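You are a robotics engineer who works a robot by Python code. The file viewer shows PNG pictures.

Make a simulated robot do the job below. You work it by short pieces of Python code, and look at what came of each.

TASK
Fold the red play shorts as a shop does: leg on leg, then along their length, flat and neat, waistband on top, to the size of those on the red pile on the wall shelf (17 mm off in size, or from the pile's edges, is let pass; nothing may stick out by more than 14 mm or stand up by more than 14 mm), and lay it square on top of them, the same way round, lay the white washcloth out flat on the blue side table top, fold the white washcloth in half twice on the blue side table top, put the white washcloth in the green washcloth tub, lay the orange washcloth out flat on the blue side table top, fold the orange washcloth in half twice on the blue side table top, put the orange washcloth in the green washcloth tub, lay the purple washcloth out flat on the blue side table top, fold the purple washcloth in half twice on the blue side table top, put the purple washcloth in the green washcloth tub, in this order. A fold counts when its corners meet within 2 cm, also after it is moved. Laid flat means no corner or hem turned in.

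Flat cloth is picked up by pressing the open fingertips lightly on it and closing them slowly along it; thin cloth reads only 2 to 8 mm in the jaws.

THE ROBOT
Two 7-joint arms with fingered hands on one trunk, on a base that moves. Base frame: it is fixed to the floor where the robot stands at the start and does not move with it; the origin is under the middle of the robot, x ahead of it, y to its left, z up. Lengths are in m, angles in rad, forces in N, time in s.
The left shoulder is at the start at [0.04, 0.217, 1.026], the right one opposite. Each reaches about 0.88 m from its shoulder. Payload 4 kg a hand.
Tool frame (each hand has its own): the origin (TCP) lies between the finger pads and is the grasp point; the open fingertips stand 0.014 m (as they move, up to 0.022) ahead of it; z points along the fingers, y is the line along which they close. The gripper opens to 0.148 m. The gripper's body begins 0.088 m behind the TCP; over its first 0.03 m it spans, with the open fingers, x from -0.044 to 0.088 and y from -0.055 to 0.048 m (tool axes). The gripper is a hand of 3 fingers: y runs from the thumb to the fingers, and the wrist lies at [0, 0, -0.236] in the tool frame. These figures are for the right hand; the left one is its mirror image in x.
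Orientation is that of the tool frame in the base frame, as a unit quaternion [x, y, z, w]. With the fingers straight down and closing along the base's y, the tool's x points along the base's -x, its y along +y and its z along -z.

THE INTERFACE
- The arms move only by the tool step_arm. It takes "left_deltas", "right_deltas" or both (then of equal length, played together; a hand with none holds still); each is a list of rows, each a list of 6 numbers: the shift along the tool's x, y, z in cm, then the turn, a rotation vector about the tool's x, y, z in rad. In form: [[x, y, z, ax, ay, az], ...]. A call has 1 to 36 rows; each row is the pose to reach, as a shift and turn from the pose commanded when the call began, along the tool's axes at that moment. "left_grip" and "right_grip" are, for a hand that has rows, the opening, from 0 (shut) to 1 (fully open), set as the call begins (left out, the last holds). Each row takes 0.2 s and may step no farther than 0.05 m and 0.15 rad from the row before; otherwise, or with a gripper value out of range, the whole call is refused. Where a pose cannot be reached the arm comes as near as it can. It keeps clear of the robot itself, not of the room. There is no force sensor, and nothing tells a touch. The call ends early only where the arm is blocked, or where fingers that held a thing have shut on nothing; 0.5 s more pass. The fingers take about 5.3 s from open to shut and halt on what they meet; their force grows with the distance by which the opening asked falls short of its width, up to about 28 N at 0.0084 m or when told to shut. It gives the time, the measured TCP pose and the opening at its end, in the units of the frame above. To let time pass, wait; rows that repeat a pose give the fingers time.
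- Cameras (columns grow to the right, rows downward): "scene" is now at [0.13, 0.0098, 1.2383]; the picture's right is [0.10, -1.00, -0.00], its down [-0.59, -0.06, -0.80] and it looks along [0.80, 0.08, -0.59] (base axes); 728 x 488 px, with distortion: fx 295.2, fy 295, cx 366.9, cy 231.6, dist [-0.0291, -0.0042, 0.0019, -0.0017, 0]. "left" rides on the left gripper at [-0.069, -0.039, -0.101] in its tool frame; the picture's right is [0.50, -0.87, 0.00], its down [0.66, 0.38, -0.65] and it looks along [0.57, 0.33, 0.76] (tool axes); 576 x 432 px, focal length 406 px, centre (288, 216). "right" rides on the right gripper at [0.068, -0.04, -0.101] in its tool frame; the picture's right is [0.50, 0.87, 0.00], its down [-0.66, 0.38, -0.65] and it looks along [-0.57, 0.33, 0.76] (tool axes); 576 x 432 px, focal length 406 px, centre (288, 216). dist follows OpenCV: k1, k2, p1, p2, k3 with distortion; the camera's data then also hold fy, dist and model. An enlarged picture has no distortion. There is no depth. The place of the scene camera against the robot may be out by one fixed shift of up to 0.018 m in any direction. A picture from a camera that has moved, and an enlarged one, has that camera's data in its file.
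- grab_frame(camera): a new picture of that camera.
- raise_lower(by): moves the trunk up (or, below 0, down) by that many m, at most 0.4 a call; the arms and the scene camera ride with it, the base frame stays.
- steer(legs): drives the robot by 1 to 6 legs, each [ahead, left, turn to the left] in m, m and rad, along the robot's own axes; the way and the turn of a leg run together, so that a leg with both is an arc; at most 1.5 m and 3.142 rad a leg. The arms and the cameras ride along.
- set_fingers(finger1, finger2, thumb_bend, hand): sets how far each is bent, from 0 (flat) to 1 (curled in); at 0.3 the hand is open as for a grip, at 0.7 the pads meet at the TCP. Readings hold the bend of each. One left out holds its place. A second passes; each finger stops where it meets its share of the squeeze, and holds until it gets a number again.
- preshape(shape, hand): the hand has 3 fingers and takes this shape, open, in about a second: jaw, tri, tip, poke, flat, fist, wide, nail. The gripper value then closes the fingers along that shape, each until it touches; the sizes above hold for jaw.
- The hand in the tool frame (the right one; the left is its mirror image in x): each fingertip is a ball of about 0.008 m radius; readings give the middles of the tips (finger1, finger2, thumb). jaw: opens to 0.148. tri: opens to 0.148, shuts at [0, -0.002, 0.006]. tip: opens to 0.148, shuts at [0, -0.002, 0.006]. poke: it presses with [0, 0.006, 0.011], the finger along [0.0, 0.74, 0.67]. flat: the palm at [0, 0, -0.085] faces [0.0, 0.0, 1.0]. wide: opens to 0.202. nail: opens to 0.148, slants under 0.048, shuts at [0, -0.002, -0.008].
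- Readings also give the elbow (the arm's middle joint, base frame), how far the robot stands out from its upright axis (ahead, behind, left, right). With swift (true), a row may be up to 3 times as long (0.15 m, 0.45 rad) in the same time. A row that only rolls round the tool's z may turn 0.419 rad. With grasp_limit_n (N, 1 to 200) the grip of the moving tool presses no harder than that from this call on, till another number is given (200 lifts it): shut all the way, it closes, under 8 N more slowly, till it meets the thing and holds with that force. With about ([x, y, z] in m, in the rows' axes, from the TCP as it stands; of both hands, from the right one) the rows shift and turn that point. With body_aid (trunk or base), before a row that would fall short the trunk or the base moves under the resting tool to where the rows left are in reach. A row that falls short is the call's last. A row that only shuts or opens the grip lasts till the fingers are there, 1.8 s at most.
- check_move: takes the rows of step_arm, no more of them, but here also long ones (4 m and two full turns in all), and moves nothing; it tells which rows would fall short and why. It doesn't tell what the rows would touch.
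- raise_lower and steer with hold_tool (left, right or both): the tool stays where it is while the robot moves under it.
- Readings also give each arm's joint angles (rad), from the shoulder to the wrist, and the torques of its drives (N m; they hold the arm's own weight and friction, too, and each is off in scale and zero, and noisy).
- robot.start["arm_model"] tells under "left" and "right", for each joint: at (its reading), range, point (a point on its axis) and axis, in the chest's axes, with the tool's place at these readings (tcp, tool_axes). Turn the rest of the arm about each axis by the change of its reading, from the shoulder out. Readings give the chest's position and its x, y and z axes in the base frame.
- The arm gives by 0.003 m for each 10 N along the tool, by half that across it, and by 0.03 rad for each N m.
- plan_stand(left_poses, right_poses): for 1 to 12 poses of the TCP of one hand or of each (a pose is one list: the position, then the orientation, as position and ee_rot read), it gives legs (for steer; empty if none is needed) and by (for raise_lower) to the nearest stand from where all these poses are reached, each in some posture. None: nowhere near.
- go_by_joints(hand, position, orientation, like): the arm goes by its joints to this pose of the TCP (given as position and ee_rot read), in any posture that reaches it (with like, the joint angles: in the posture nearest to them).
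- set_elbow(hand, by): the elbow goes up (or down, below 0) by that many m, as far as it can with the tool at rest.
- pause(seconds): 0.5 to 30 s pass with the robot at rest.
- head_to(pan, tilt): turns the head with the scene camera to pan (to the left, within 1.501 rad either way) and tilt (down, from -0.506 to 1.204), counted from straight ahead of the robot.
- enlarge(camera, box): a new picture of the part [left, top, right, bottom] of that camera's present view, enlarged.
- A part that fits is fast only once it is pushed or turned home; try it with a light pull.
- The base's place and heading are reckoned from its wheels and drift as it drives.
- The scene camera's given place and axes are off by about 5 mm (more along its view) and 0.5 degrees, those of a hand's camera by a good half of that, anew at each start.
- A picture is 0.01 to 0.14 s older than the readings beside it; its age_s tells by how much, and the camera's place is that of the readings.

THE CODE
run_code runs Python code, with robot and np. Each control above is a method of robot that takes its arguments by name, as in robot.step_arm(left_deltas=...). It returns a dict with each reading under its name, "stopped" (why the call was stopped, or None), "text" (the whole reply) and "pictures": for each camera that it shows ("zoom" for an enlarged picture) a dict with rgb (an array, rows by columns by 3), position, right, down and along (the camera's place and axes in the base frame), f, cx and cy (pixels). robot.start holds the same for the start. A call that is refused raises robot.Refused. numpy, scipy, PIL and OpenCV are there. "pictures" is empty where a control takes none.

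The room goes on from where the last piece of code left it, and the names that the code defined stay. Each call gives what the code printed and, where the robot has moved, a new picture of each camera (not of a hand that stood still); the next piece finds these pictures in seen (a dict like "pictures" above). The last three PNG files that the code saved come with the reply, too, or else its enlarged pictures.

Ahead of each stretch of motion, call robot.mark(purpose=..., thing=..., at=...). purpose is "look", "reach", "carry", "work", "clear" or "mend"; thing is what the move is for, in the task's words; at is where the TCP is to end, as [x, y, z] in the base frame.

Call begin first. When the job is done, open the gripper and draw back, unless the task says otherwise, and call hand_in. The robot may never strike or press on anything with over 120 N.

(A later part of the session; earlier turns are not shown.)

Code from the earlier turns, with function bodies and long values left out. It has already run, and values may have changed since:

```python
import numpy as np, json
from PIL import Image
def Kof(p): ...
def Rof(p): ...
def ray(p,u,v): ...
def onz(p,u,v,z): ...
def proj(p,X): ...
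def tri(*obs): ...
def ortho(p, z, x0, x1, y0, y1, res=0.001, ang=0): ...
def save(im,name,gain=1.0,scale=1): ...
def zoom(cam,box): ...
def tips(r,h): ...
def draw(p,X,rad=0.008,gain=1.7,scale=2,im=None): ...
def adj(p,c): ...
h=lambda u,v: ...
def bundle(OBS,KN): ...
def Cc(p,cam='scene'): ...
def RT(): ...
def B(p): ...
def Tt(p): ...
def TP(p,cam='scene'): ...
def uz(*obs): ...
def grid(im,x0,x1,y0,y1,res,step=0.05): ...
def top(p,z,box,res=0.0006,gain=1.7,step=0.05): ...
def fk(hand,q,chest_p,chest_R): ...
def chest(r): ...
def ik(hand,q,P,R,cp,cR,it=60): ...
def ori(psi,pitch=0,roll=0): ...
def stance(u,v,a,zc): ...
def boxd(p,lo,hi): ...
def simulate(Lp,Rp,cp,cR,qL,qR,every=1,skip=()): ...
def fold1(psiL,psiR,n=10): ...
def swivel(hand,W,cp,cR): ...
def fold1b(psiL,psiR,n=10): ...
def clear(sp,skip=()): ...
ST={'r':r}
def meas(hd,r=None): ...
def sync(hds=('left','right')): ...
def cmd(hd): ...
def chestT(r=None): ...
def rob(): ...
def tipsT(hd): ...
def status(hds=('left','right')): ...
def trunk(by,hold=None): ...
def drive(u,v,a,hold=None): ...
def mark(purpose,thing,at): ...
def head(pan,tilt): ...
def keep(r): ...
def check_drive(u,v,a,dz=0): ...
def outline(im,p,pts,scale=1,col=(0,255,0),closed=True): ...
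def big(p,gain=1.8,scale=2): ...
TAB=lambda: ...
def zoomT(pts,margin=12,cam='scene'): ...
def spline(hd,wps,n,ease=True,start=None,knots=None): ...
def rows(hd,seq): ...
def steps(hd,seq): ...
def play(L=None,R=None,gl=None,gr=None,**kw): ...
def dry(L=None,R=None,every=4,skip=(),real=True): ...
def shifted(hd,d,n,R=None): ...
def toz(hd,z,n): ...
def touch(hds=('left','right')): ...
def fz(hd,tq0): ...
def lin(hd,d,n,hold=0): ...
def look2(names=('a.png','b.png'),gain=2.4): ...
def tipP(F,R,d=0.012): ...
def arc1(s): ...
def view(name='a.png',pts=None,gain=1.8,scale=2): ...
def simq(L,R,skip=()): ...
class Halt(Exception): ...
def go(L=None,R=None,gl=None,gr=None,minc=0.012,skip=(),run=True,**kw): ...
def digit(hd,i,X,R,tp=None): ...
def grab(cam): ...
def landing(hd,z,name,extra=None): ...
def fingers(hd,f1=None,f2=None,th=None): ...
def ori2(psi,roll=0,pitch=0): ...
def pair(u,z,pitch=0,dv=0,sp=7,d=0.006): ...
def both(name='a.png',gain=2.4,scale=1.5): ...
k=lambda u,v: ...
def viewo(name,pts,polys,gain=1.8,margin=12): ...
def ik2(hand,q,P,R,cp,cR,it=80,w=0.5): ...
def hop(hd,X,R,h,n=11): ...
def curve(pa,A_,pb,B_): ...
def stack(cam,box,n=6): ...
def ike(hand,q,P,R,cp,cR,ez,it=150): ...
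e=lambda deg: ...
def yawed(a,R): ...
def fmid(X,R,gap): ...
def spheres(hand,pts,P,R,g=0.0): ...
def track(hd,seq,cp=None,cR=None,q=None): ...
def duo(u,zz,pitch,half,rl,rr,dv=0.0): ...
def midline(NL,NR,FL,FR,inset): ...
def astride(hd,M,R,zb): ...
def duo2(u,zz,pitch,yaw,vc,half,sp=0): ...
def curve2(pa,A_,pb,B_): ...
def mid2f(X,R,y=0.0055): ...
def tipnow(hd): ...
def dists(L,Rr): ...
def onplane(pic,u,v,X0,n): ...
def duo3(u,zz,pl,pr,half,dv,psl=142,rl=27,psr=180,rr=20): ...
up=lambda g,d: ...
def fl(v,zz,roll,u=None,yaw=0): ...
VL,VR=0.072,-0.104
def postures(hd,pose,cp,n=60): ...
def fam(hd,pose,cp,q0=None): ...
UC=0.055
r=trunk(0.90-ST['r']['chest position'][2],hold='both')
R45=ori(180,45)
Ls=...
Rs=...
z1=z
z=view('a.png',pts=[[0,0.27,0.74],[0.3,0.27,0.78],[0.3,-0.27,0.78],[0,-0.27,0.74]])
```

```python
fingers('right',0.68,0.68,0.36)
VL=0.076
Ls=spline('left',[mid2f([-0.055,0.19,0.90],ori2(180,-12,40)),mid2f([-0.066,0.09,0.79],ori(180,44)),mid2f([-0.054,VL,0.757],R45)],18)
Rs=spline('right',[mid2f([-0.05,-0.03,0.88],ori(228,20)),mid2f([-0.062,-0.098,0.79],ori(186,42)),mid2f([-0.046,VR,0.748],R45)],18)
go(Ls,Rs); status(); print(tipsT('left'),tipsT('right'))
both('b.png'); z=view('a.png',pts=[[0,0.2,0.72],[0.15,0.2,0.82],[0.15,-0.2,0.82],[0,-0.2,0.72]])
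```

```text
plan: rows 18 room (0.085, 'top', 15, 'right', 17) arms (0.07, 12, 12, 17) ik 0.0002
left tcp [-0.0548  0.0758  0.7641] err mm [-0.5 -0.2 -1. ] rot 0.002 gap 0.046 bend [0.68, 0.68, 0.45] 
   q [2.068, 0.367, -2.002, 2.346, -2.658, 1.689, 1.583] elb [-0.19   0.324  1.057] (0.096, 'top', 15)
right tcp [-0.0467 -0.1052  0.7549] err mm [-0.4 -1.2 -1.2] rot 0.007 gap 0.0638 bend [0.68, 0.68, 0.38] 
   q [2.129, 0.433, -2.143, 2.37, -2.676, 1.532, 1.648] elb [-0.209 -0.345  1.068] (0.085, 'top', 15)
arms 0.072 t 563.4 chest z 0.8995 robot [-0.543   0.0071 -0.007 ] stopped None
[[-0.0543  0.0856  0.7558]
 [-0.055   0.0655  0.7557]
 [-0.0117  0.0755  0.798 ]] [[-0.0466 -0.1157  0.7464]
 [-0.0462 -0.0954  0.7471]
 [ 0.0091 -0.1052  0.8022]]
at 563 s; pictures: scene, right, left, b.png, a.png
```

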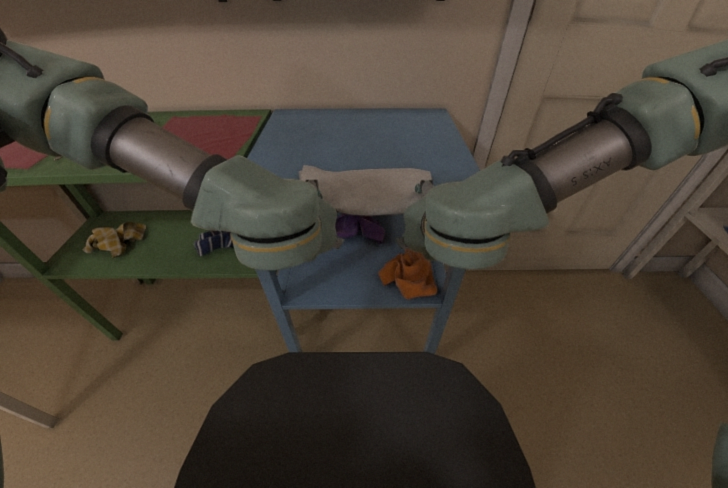

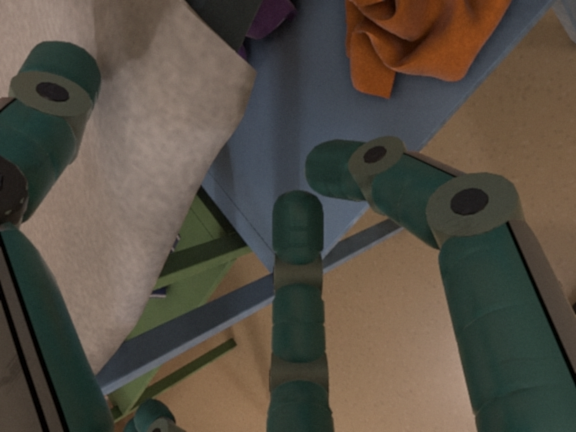

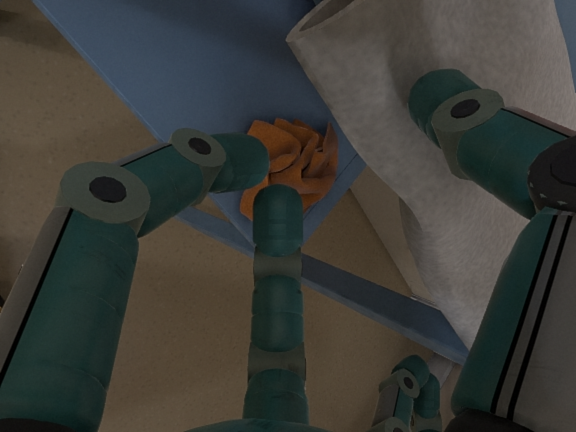

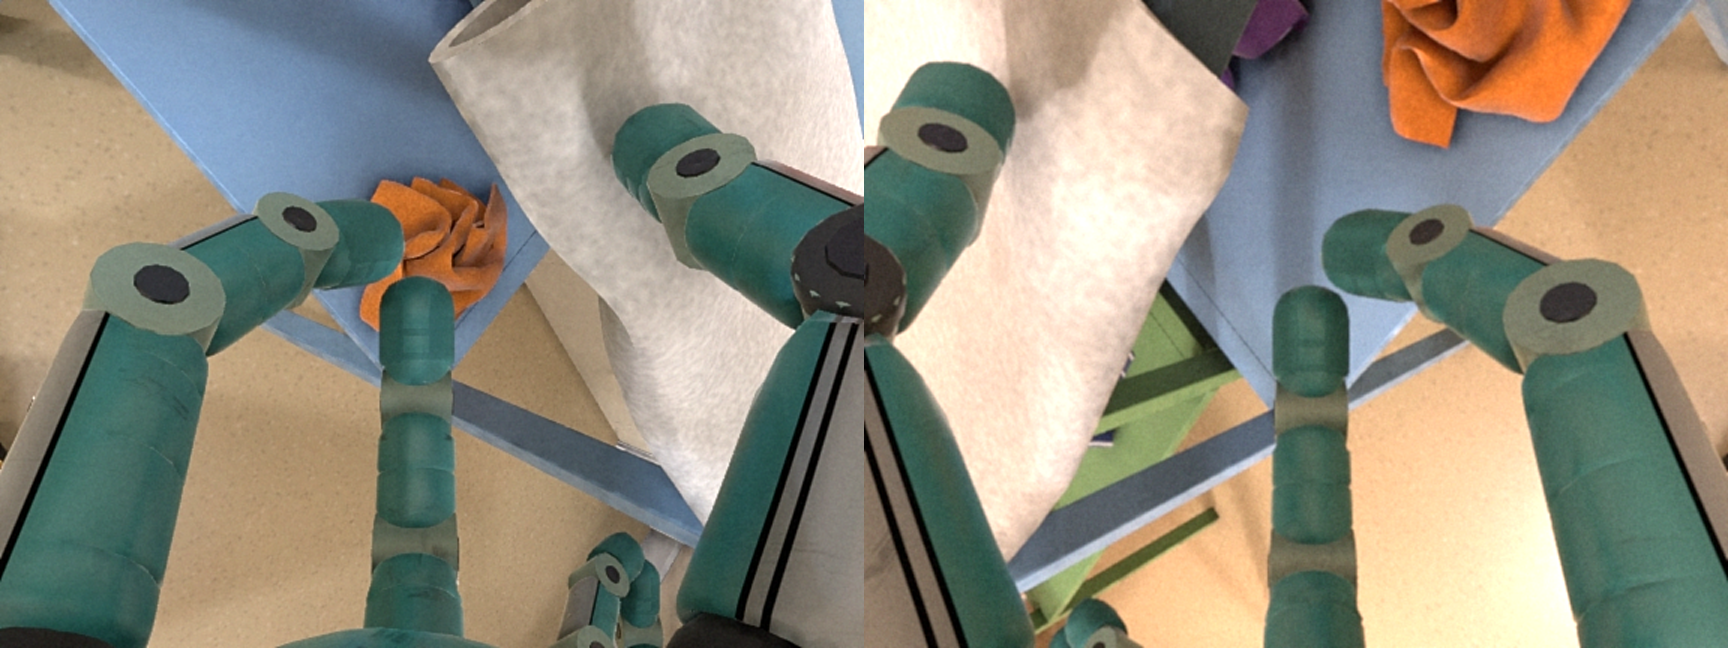

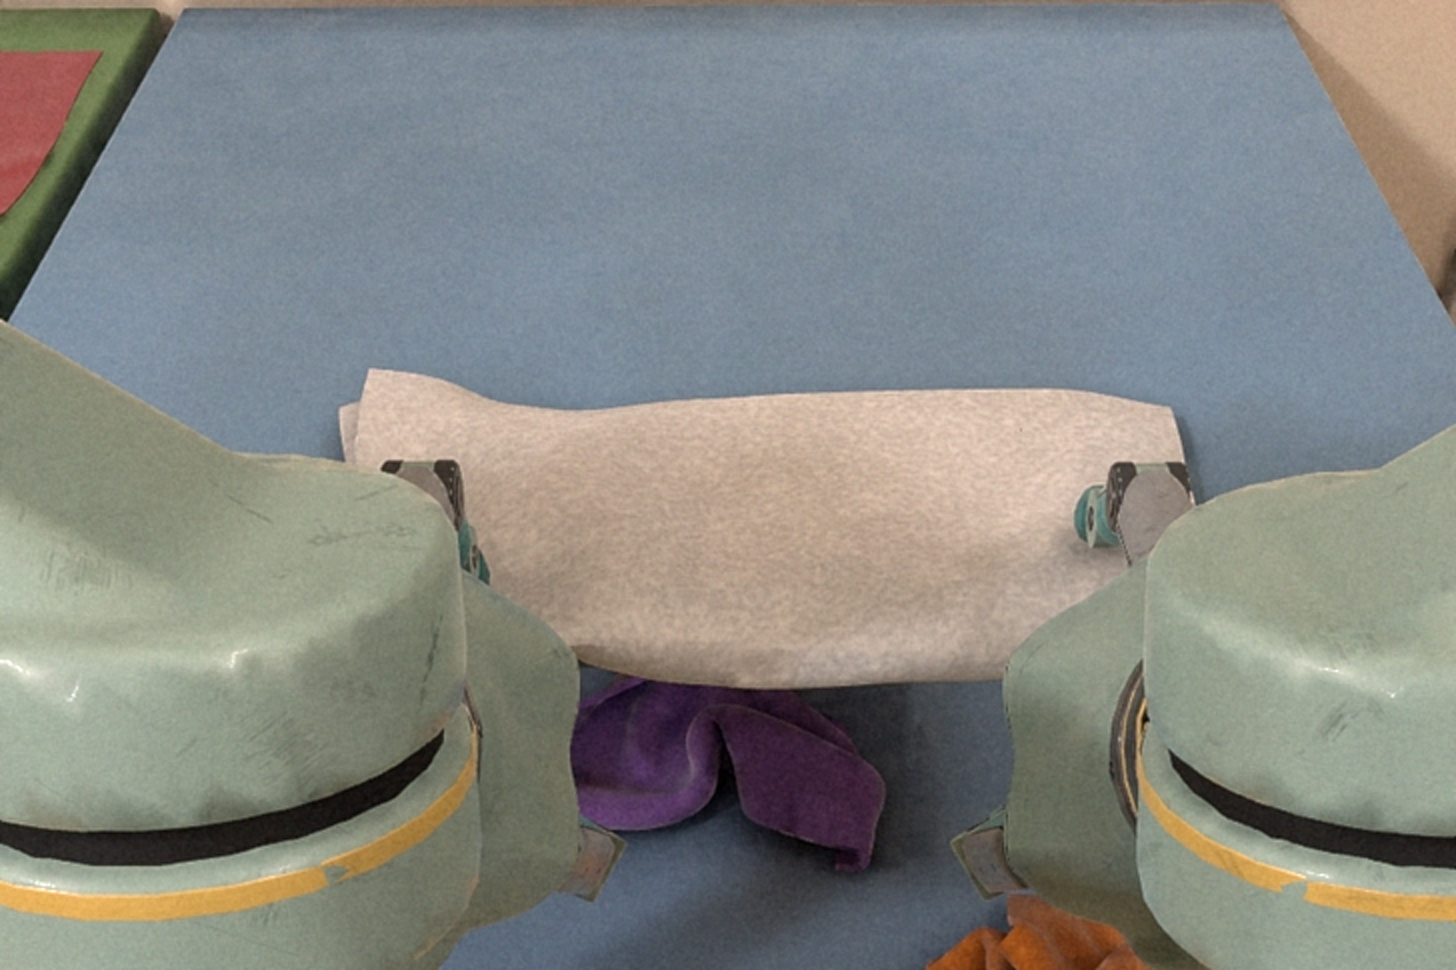

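```python
pl=TP(grab('left'),'left'); pr=TP(grab('right'),'right')
print('left end',tri((z1,*h(437,907)),(pl,*k(431,62))))
print('right end',tri((z1,*h(1085,880)),(pr,*k(1248-864,110))))
for (a,b) in[(470,130),(510,195),(545,245),(590,285)]:
    print('L',[np.round(onz(pl,*k(a,b),zz),4) for zz in(0.77,0.778)])
for (a,b) in[(1248,110),(1230,170),(1200,220),(1160,285),(1120,385)]:
    print('R',[np.round(onz(pr,*k(a-864,b),zz),4) for zz in(0.76,0.768)])
```

```text
left end (array([-0.0292,  0.1115,  0.7734]), [0.0003, 0.0003])
right end (array([-0.0211, -0.1319,  0.7719]), [0.0018, 0.0018])
L [array([-0.026 ,  0.0947,  0.77  ]), array([-0.0319,  0.0987,  0.778 ])]
L [array([-0.025 ,  0.0768,  0.77  ]), array([-0.0309,  0.0822,  0.778 ])]
L [array([-0.023 ,  0.0598,  0.77  ]), array([-0.0291,  0.0666,  0.778 ])]
L [array([-0.0164,  0.0393,  0.77  ]), array([-0.023 ,  0.0478,  0.778 ])]
R [array([-0.0141, -0.1262,  0.76  ]), array([-0.0203, -0.1301,  0.768 ])]
R [array([-0.0173, -0.1134,  0.76  ]), array([-0.0233, -0.1184,  0.768 ])]
R [array([-0.0166, -0.0985,  0.76  ]), array([-0.0226, -0.1047,  0.768 ])]
R [array([-0.0152, -0.0755,  0.76  ]), array([-0.0214, -0.0836,  0.768 ])]
R [array([-0.0193, -0.0386,  0.76  ]), array([-0.0251, -0.0497,  0.768 ])]
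at 563 s; pictures: none, as the robot has not moved
```

```python
mark('reach','white washcloth',[-0.011,VL,0.79])
fingers('left',0.68,0.68,0.37)
Ls=spline('left',[mid2f([-0.022,VL,0.758],R45),mid2f([-0.0155,VL,0.767],R45),mid2f([-0.0135,VL,0.7875],R45)],10)
Rs=spline('right',[mid2f([-0.018,VR,0.7495],R45),mid2f([-0.0135,VR,0.760],R45),mid2f([-0.0115,VR,0.7875],R45)],10)
go(Ls,Rs); touch()
both('b.png')
```

```text
plan: rows 10 room (0.061, 'top', 15, 'right', 4) arms (0.07, 12, 12, 3) ik 0.0002
  left zc 0.7956 err [-0.5  1.1 -1. ] rot [-0.001  0.     0.002] tips z [0.7863 0.7862 0.8396] gap 0.0616 tq [15.7, -0.63, 5.96, -2.39, -0.56]
  right zc 0.7956 err [-0.2 -1.7 -1.1] rot [ 0.005 -0.004 -0.001] tips z [0.786  0.7867 0.8418] gap 0.0638 tq [17.7, -0.67, 7.96, -3.69, -0.7]
at 567 s; pictures: scene, right, left, b.png
```

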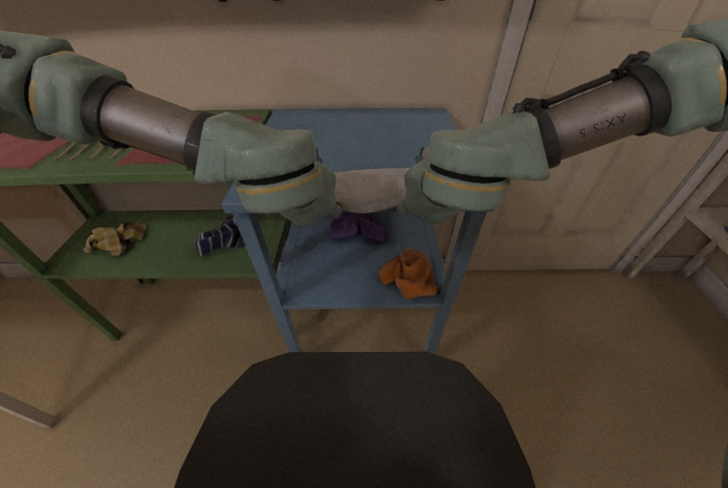

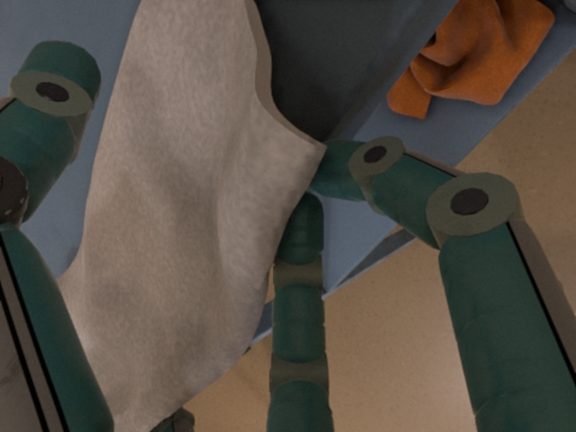

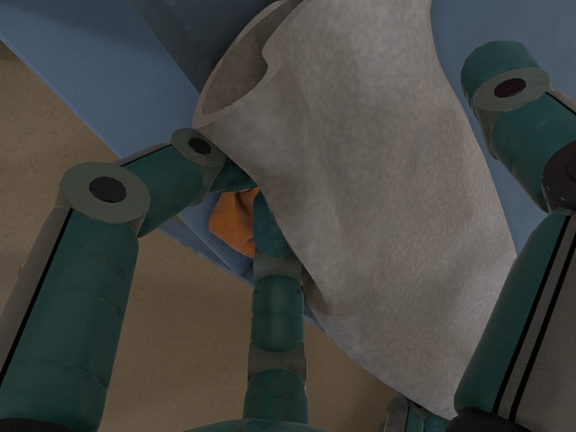

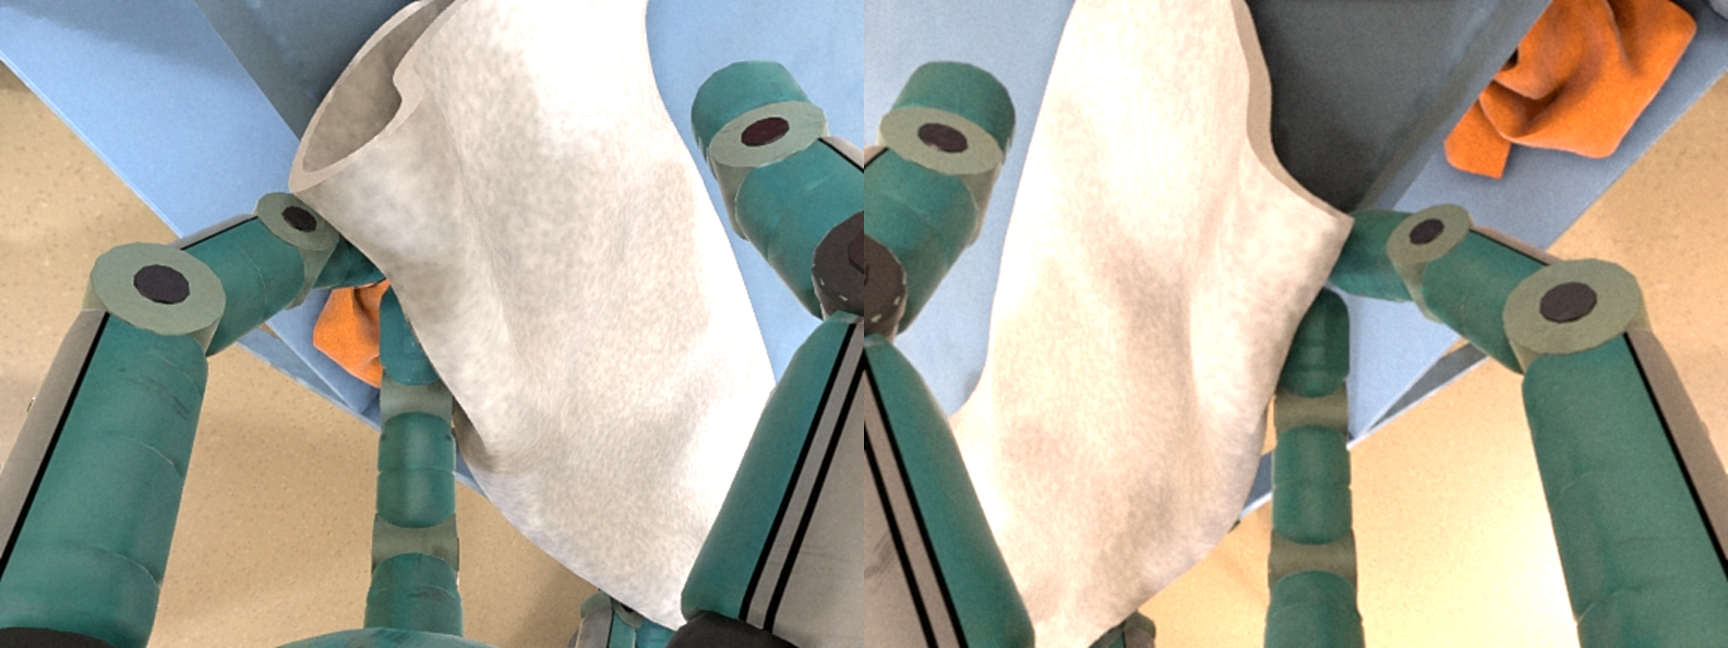

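```python
def close(hd,n=4,t=(0.71,0.71,0.73),f0=0.68):
    for i in range(n):
        b=ST['r'][hd+'_bend']
        if b[2]<0.52: fingers(hd,None,None,t[2])
        else: fingers(hd,*t)
        print(hd,ST['r'][hd+'_bend'],ST['r'][hd+'_finger_gap'])
        if ST['r'][hd+'_finger_gap']<0.0085 and b[2]>=0.52: break
close('left'); close('right'); touch(); both('b.png')
```

```text
left [0.68, 0.67, 0.7] 0.0055
left [0.68, 0.68, 0.7] 0.0044
right [0.67, 0.68, 0.7] 0.0064
right [0.68, 0.69, 0.7] 0.0055
  left zc 0.7956 err [-0.7  1.1 -0.9] rot [-0.003  0.002  0.002] tips z [0.7851 0.7855 0.7964] gap 0.0044 tq [15.34, -0.68, 5.9, -2.44, -0.51]
  right zc 0.7956 err [-0.6 -0.2 -0.9] rot [ 0.005 -0.004 -0.001] tips z [0.7847 0.7853 0.7972] gap 0.0055 tq [17.86, 0.36, 7.24, -3.4, -0.5]
at 572 s; pictures: scene, right, left, b.png
```

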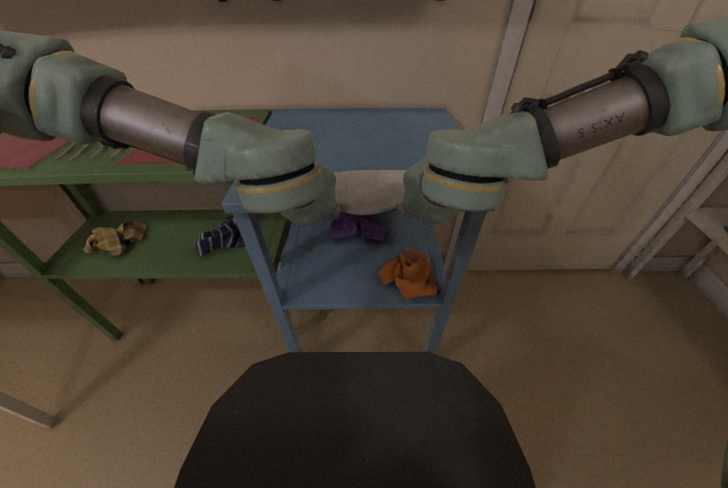

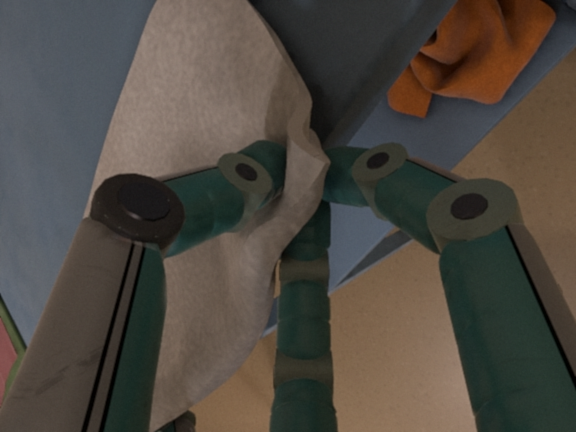

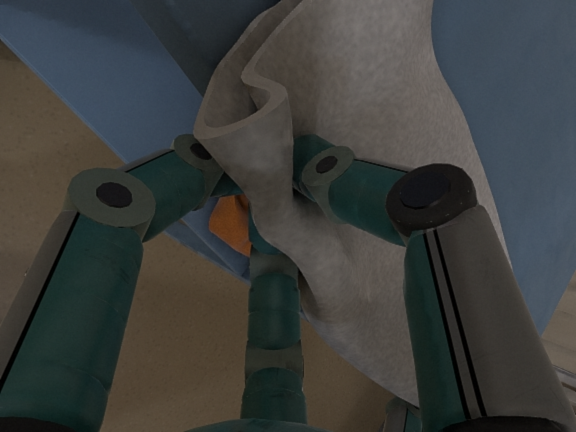

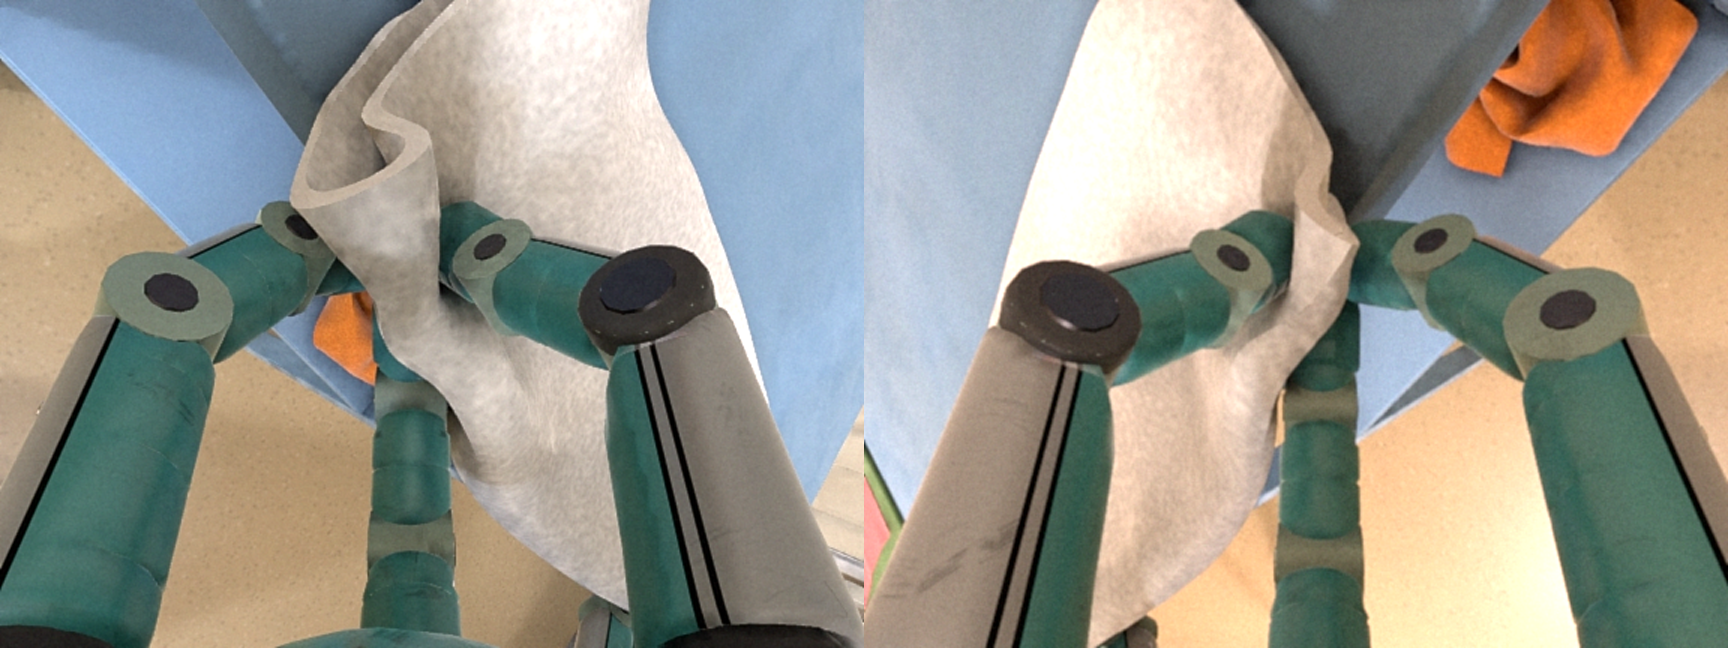

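```python
print(tipnow('left'),tipnow('right'))
mark('mend','white washcloth',[0.12,-0.152,0.935])
W=[duo2(-0.005,0.825,42,0,-0.014,0.090),duo2(0.025,0.885,34,0,-0.02,0.091),duo2(0.065,0.94,28,0,-0.06,0.092),duo2(0.125,0.94,30,0,-0.1525,0.0925)]
Ls=spline('left',[w[0] for w in W],20,knots=[0.15,0.38,0.64,1]); Rs=spline('right',[w[1] for w in W],20,knots=[0.15,0.38,0.64,1])
go(Ls,Rs); touch(); both('b.png'); z=view('a.png',pts=[[0,0.05,0.76],[0.2,0.05,1.0],[0.2,-0.33,1.0],[0,-0.33,0.76]])
```

```text
[-0.0096  0.076   0.7914] [-0.0076 -0.104   0.7914]
plan: rows 20 room (0.082, 'top', 15, 'right', 0) arms (0.07, 12, 12, 0) ik 0.0001
  left zc 0.9452 err [-0.5 -0.4 -1.5] rot [-0.     0.002  0.002] tips z [0.9347 0.9346 0.9422] gap 0.0044 tq [19.44, 3.84, 3.34, -3.7, -0.31]
  right zc 0.9452 err [-1.  -0.2 -0.1] rot [ 0.002  0.003 -0.   ] tips z [0.9359 0.9349 0.9445] gap 0.0055 tq [22.03, -1.98, 7.79, -4.49, -0.25]
at 577 s; pictures: scene, right, left, b.png, a.png
```

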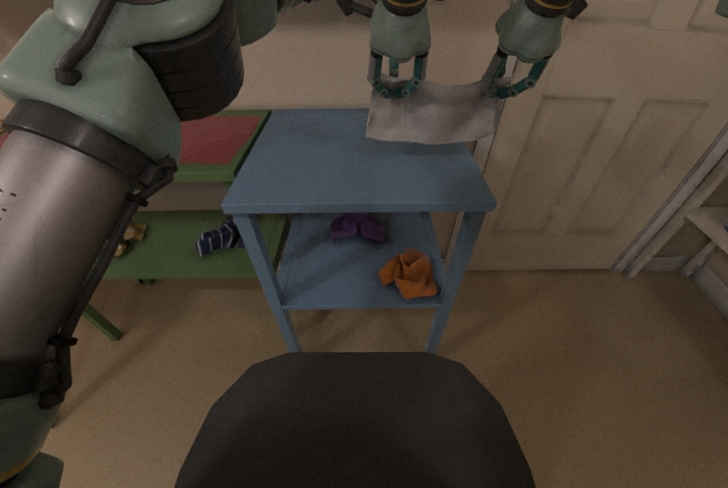

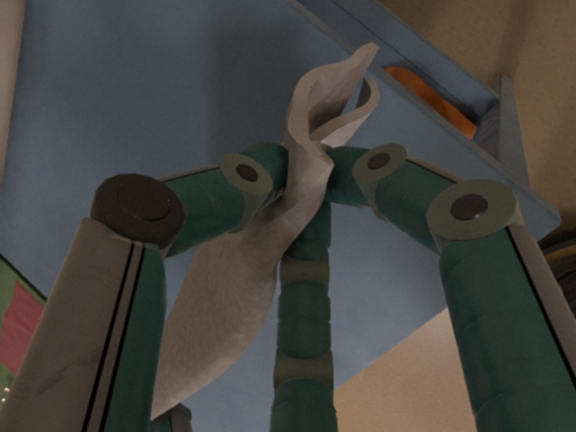

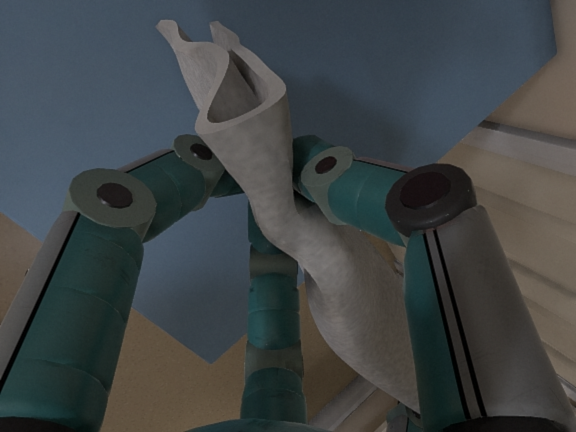

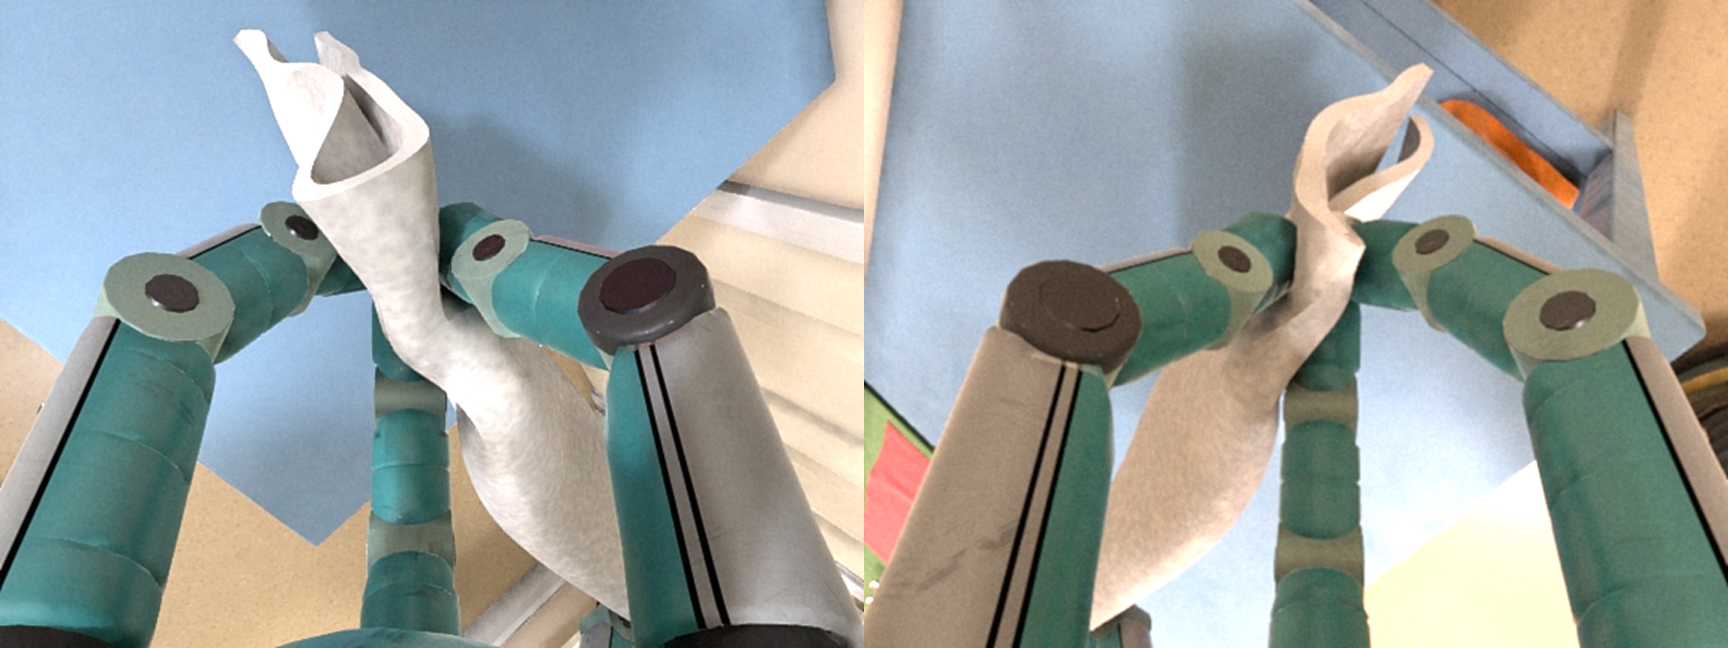

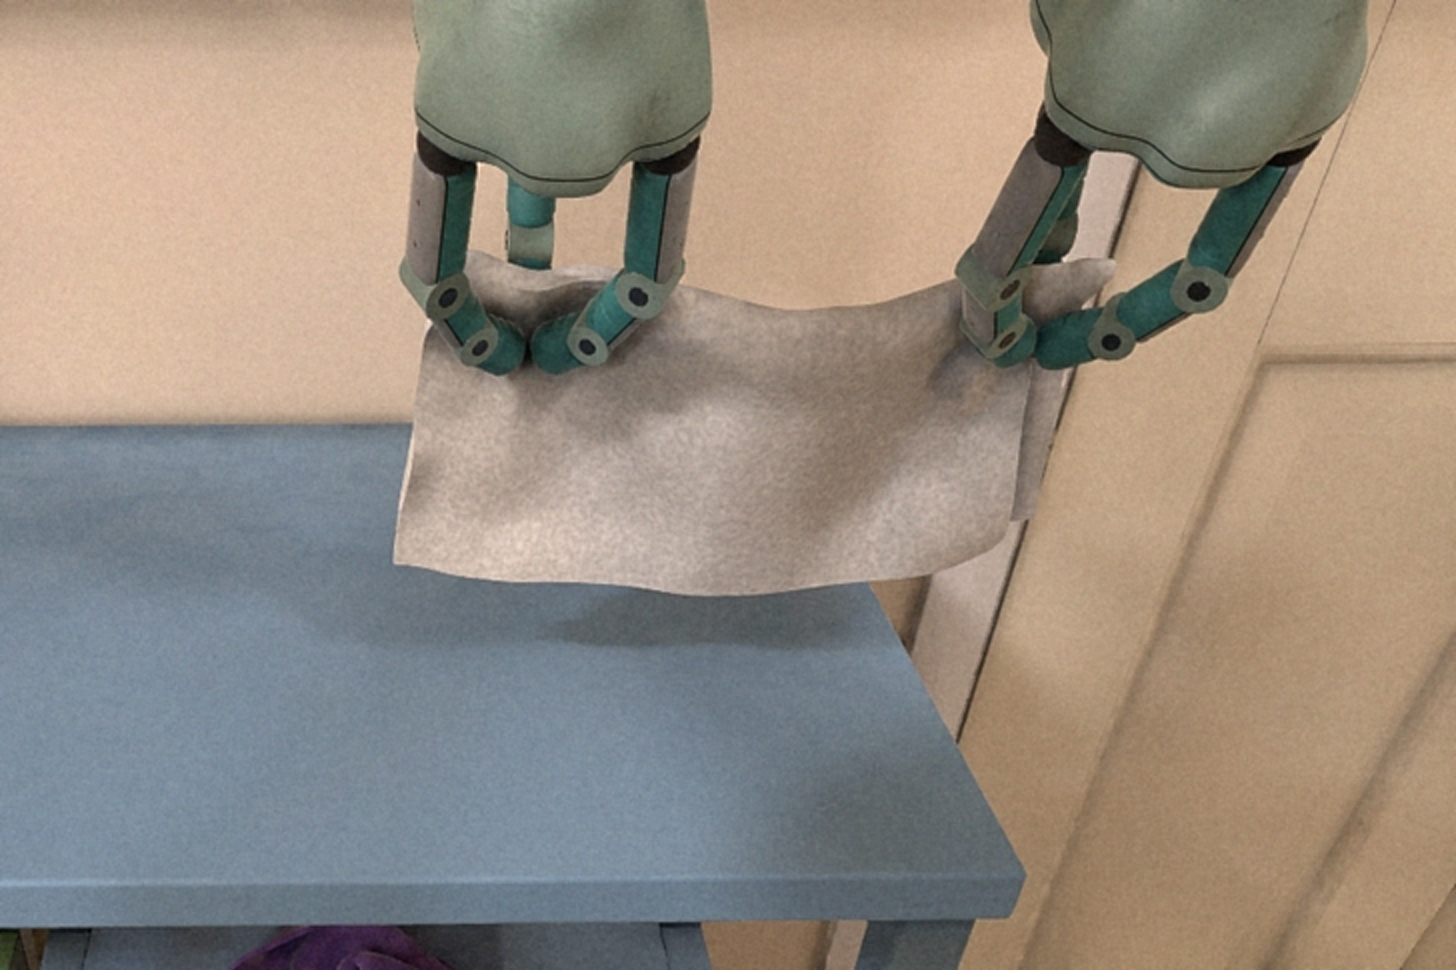

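```python
pl=TP(grab('left'),'left'); pr=TP(grab('right'),'right')
print('near BL',tri((z,*h(395,563)),(pl,*k(236,40))))
print('far BR',tri((z,*h(1028,518)),(pr,*k(1427-864,68))))
print('tube R',tri((z,*h(1114,262)),(pr,*k(1362-864,243))))
zr=stack('right',[260,20,420,200],6); Image.fromarray(big(zr,2.6,1.6)).save('c.png')
zs=zoomT([[0.12,-0.18,0.80],[0.12,-0.31,0.98]]); zs=stack('scene',[440,70,520,160],8); Image.fromarray(big(zs,2.0,1.6)).save('d.png')
print(zr['rgb'].shape,zs['rgb'].shape)
```

```text
near BL (array([ 0.1375, -0.0124,  0.8395]), [0.0, 0.0])
far BR (array([ 0.1451, -0.2783,  0.8541]), [0.0003, 0.0003])
tube R (array([ 0.1171, -0.2679,  0.9597]), [0.0008, 0.0008])
(432, 576, 3) (485, 728, 3)
at 577 s; pictures: c.png, d.png
```

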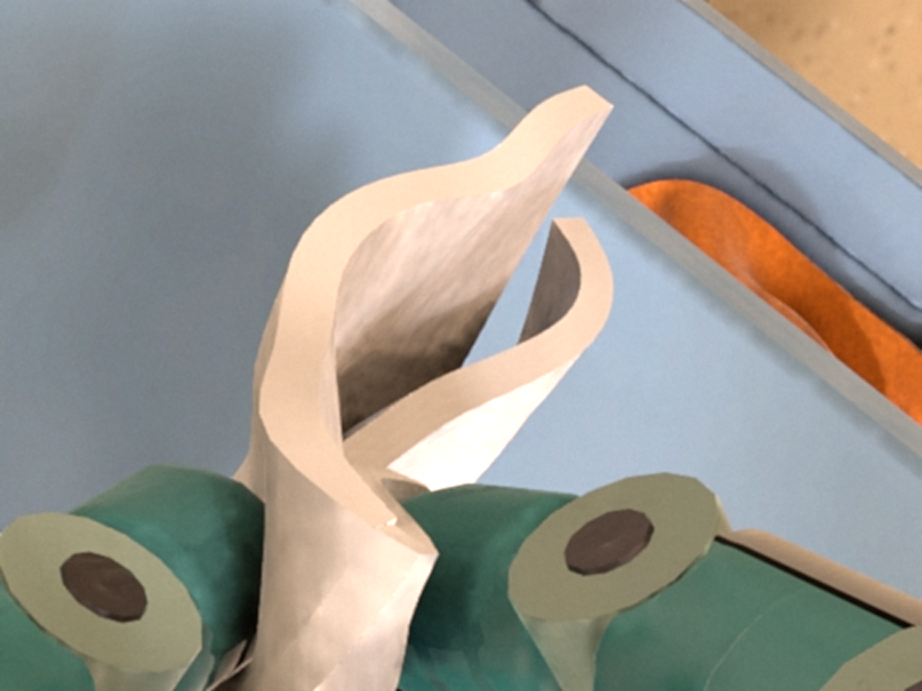

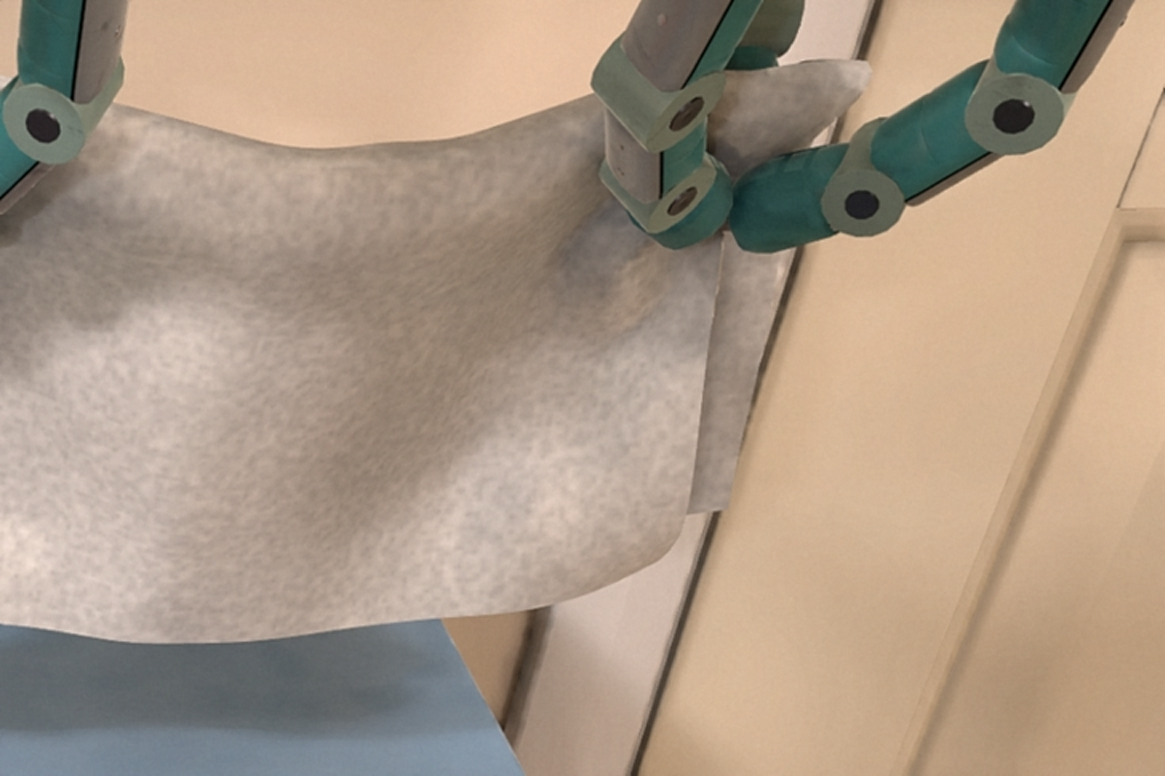

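```python
q=lambda u,v:((u+.5)/1.6-.5,(v+.5)/1.6-.5)
print(zr['position'])
for name,pt,zs_ in(('near corner',(568,220),(0.835,0.845,0.855,0.865)),('near bend',(600,290),(0.86,0.875,0.89)),('near mid',(480,385),(0.89,0.905,0.92)),('near top',(360,450),(0.92,0.93,0.94)),('far corner',(598,97),(0.854,)),('far1',(495,178),(0.88,0.895)),('far2',(340,220),(0.915,0.93)),('far3',(300,410),(0.94,0.95))):
    print(name,[np.round(onz(zr,*q(*pt),zz),4) for zz in zs_])
for pt in[(722,240),(705,400),(685,520),(670,555),(600,590),(500,613),(400,625),(200,643)]:
    o,d=ray(zs,*q(*pt)); print(pt,[np.round(o+d*(uu-o[0])/d[0],4) for uu in(0.115,0.13,0.145)])
for name,pt,zs_ in(('L far corner',(318,35),(0.84,0.85,0.86)),('L near corner',(236,40),(0.8395,))):
    print(name,[np.round(onz(pl,*k(*pt),zz),4) for zz in zs_])
```

```text
[ 0.1065 -0.3133  1.0547]
near corner [array([ 0.1424, -0.2604,  0.835 ]), array([ 0.1407, -0.2628,  0.845 ]), array([ 0.1391, -0.2652,  0.855 ]), array([ 0.1375, -0.2676,  0.865 ])]
near bend [array([ 0.13  , -0.2624,  0.86  ]), array([ 0.1282, -0.2663,  0.875 ]), array([ 0.1264, -0.2702,  0.89  ])]
near mid [array([ 0.1306, -0.2544,  0.89  ]), array([ 0.1284, -0.2597,  0.905 ]), array([ 0.1262, -0.2651,  0.92  ])]
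near top [array([ 0.1318, -0.2529,  0.92  ]), array([ 0.1299, -0.2574,  0.93  ]), array([ 0.128 , -0.2618,  0.94  ])]
far corner [array([ 0.1451, -0.2781,  0.854 ])]
far1 [array([ 0.1443, -0.2698,  0.88  ]), array([ 0.1411, -0.2735,  0.895 ])]
far2 [array([ 0.1466, -0.2669,  0.915 ]), array([ 0.1423, -0.2719,  0.93  ])]
far3 [array([ 0.1339, -0.2611,  0.94  ]), array([ 0.1315, -0.2657,  0.95  ])]
(722, 240) [array([ 0.115 , -0.2472,  0.9267]), array([ 0.13  , -0.2538,  0.9216]), array([ 0.145 , -0.2604,  0.9165])]
(705, 400) [array([ 0.115 , -0.2539,  0.8925]), array([ 0.13  , -0.2607,  0.8865]), array([ 0.145 , -0.2675,  0.8804])]
(685, 520) [array([ 0.115 , -0.2577,  0.8648]), array([ 0.13  , -0.2646,  0.858 ]), array([ 0.145 , -0.2715,  0.8511])]
(670, 555) [array([ 0.115 , -0.2567,  0.8564]), array([ 0.13  , -0.2636,  0.8493]), array([ 0.145 , -0.2705,  0.8422])]
(600, 590) [array([ 0.115 , -0.2427,  0.8478]), array([ 0.13  , -0.2492,  0.8405]), array([ 0.145 , -0.2557,  0.8332])]
(500, 613) [array([ 0.115 , -0.2204,  0.8422]), array([ 0.13  , -0.2263,  0.8348]), array([ 0.145 , -0.2322,  0.8273])]
(400, 625) [array([ 0.115 , -0.1973,  0.8394]), array([ 0.13  , -0.2026,  0.8318]), array([ 0.145 , -0.2078,  0.8242])]
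(200, 643) [array([ 0.115 , -0.1504,  0.8351]), array([ 0.13  , -0.1544,  0.8274]), array([ 0.145 , -0.1583,  0.8198])]
L far corner [array([ 0.1603, -0.0255,  0.84  ]), array([ 0.1579, -0.024 ,  0.85  ]), array([ 0.1554, -0.0226,  0.86  ])]
L near corner [array([ 0.1375, -0.0123,  0.8395])]
at 577 s; pictures: none, as the robot has not moved
```

```python
VC=-0.1665; HF=0.0925
mark('work','white washcloth',[0.008,VC,0.798])
W=[duo2(0.120,0.914,32,0,VC,HF),duo2(0.093,0.886,34,0,VC,HF),duo2(0.053,0.850,37,0,VC,HF),duo2(0.008,0.798,42,0,VC,HF)]
Ls=spline('left',[w[0] for w in W],16); Rs=spline('right',[w[1] for w in W],16)
go(Ls,Rs); touch(); both('b.png'); z=view('a.png',pts=[[-0.03,0.05,0.76],[0.2,0.05,0.85],[0.2,-0.33,0.85],[-0.03,-0.33,0.76]])
```

```text
plan: rows 16 room (0.075, 'top', 15, 'left', 15) arms (0.075, 12, 12, 0) ik 0.0001
  left zc 0.8025 err [-0.4  0.4 -1.8] rot [0.005 0.001 0.003] tips z [0.7899 0.7914 0.8018] gap 0.0044 tq [16.48, 3.32, 5.83, -3.37, -0.44]
  right zc 0.8025 err [-0.9 -0.1 -0.9] rot [0.006 0.003 0.   ] tips z [0.7925 0.7921 0.8036] gap 0.0055 tq [16.01, -2.95, 8.26, -3.14, -0.56]
at 582 s; pictures: scene, right, left, b.png, a.png
```

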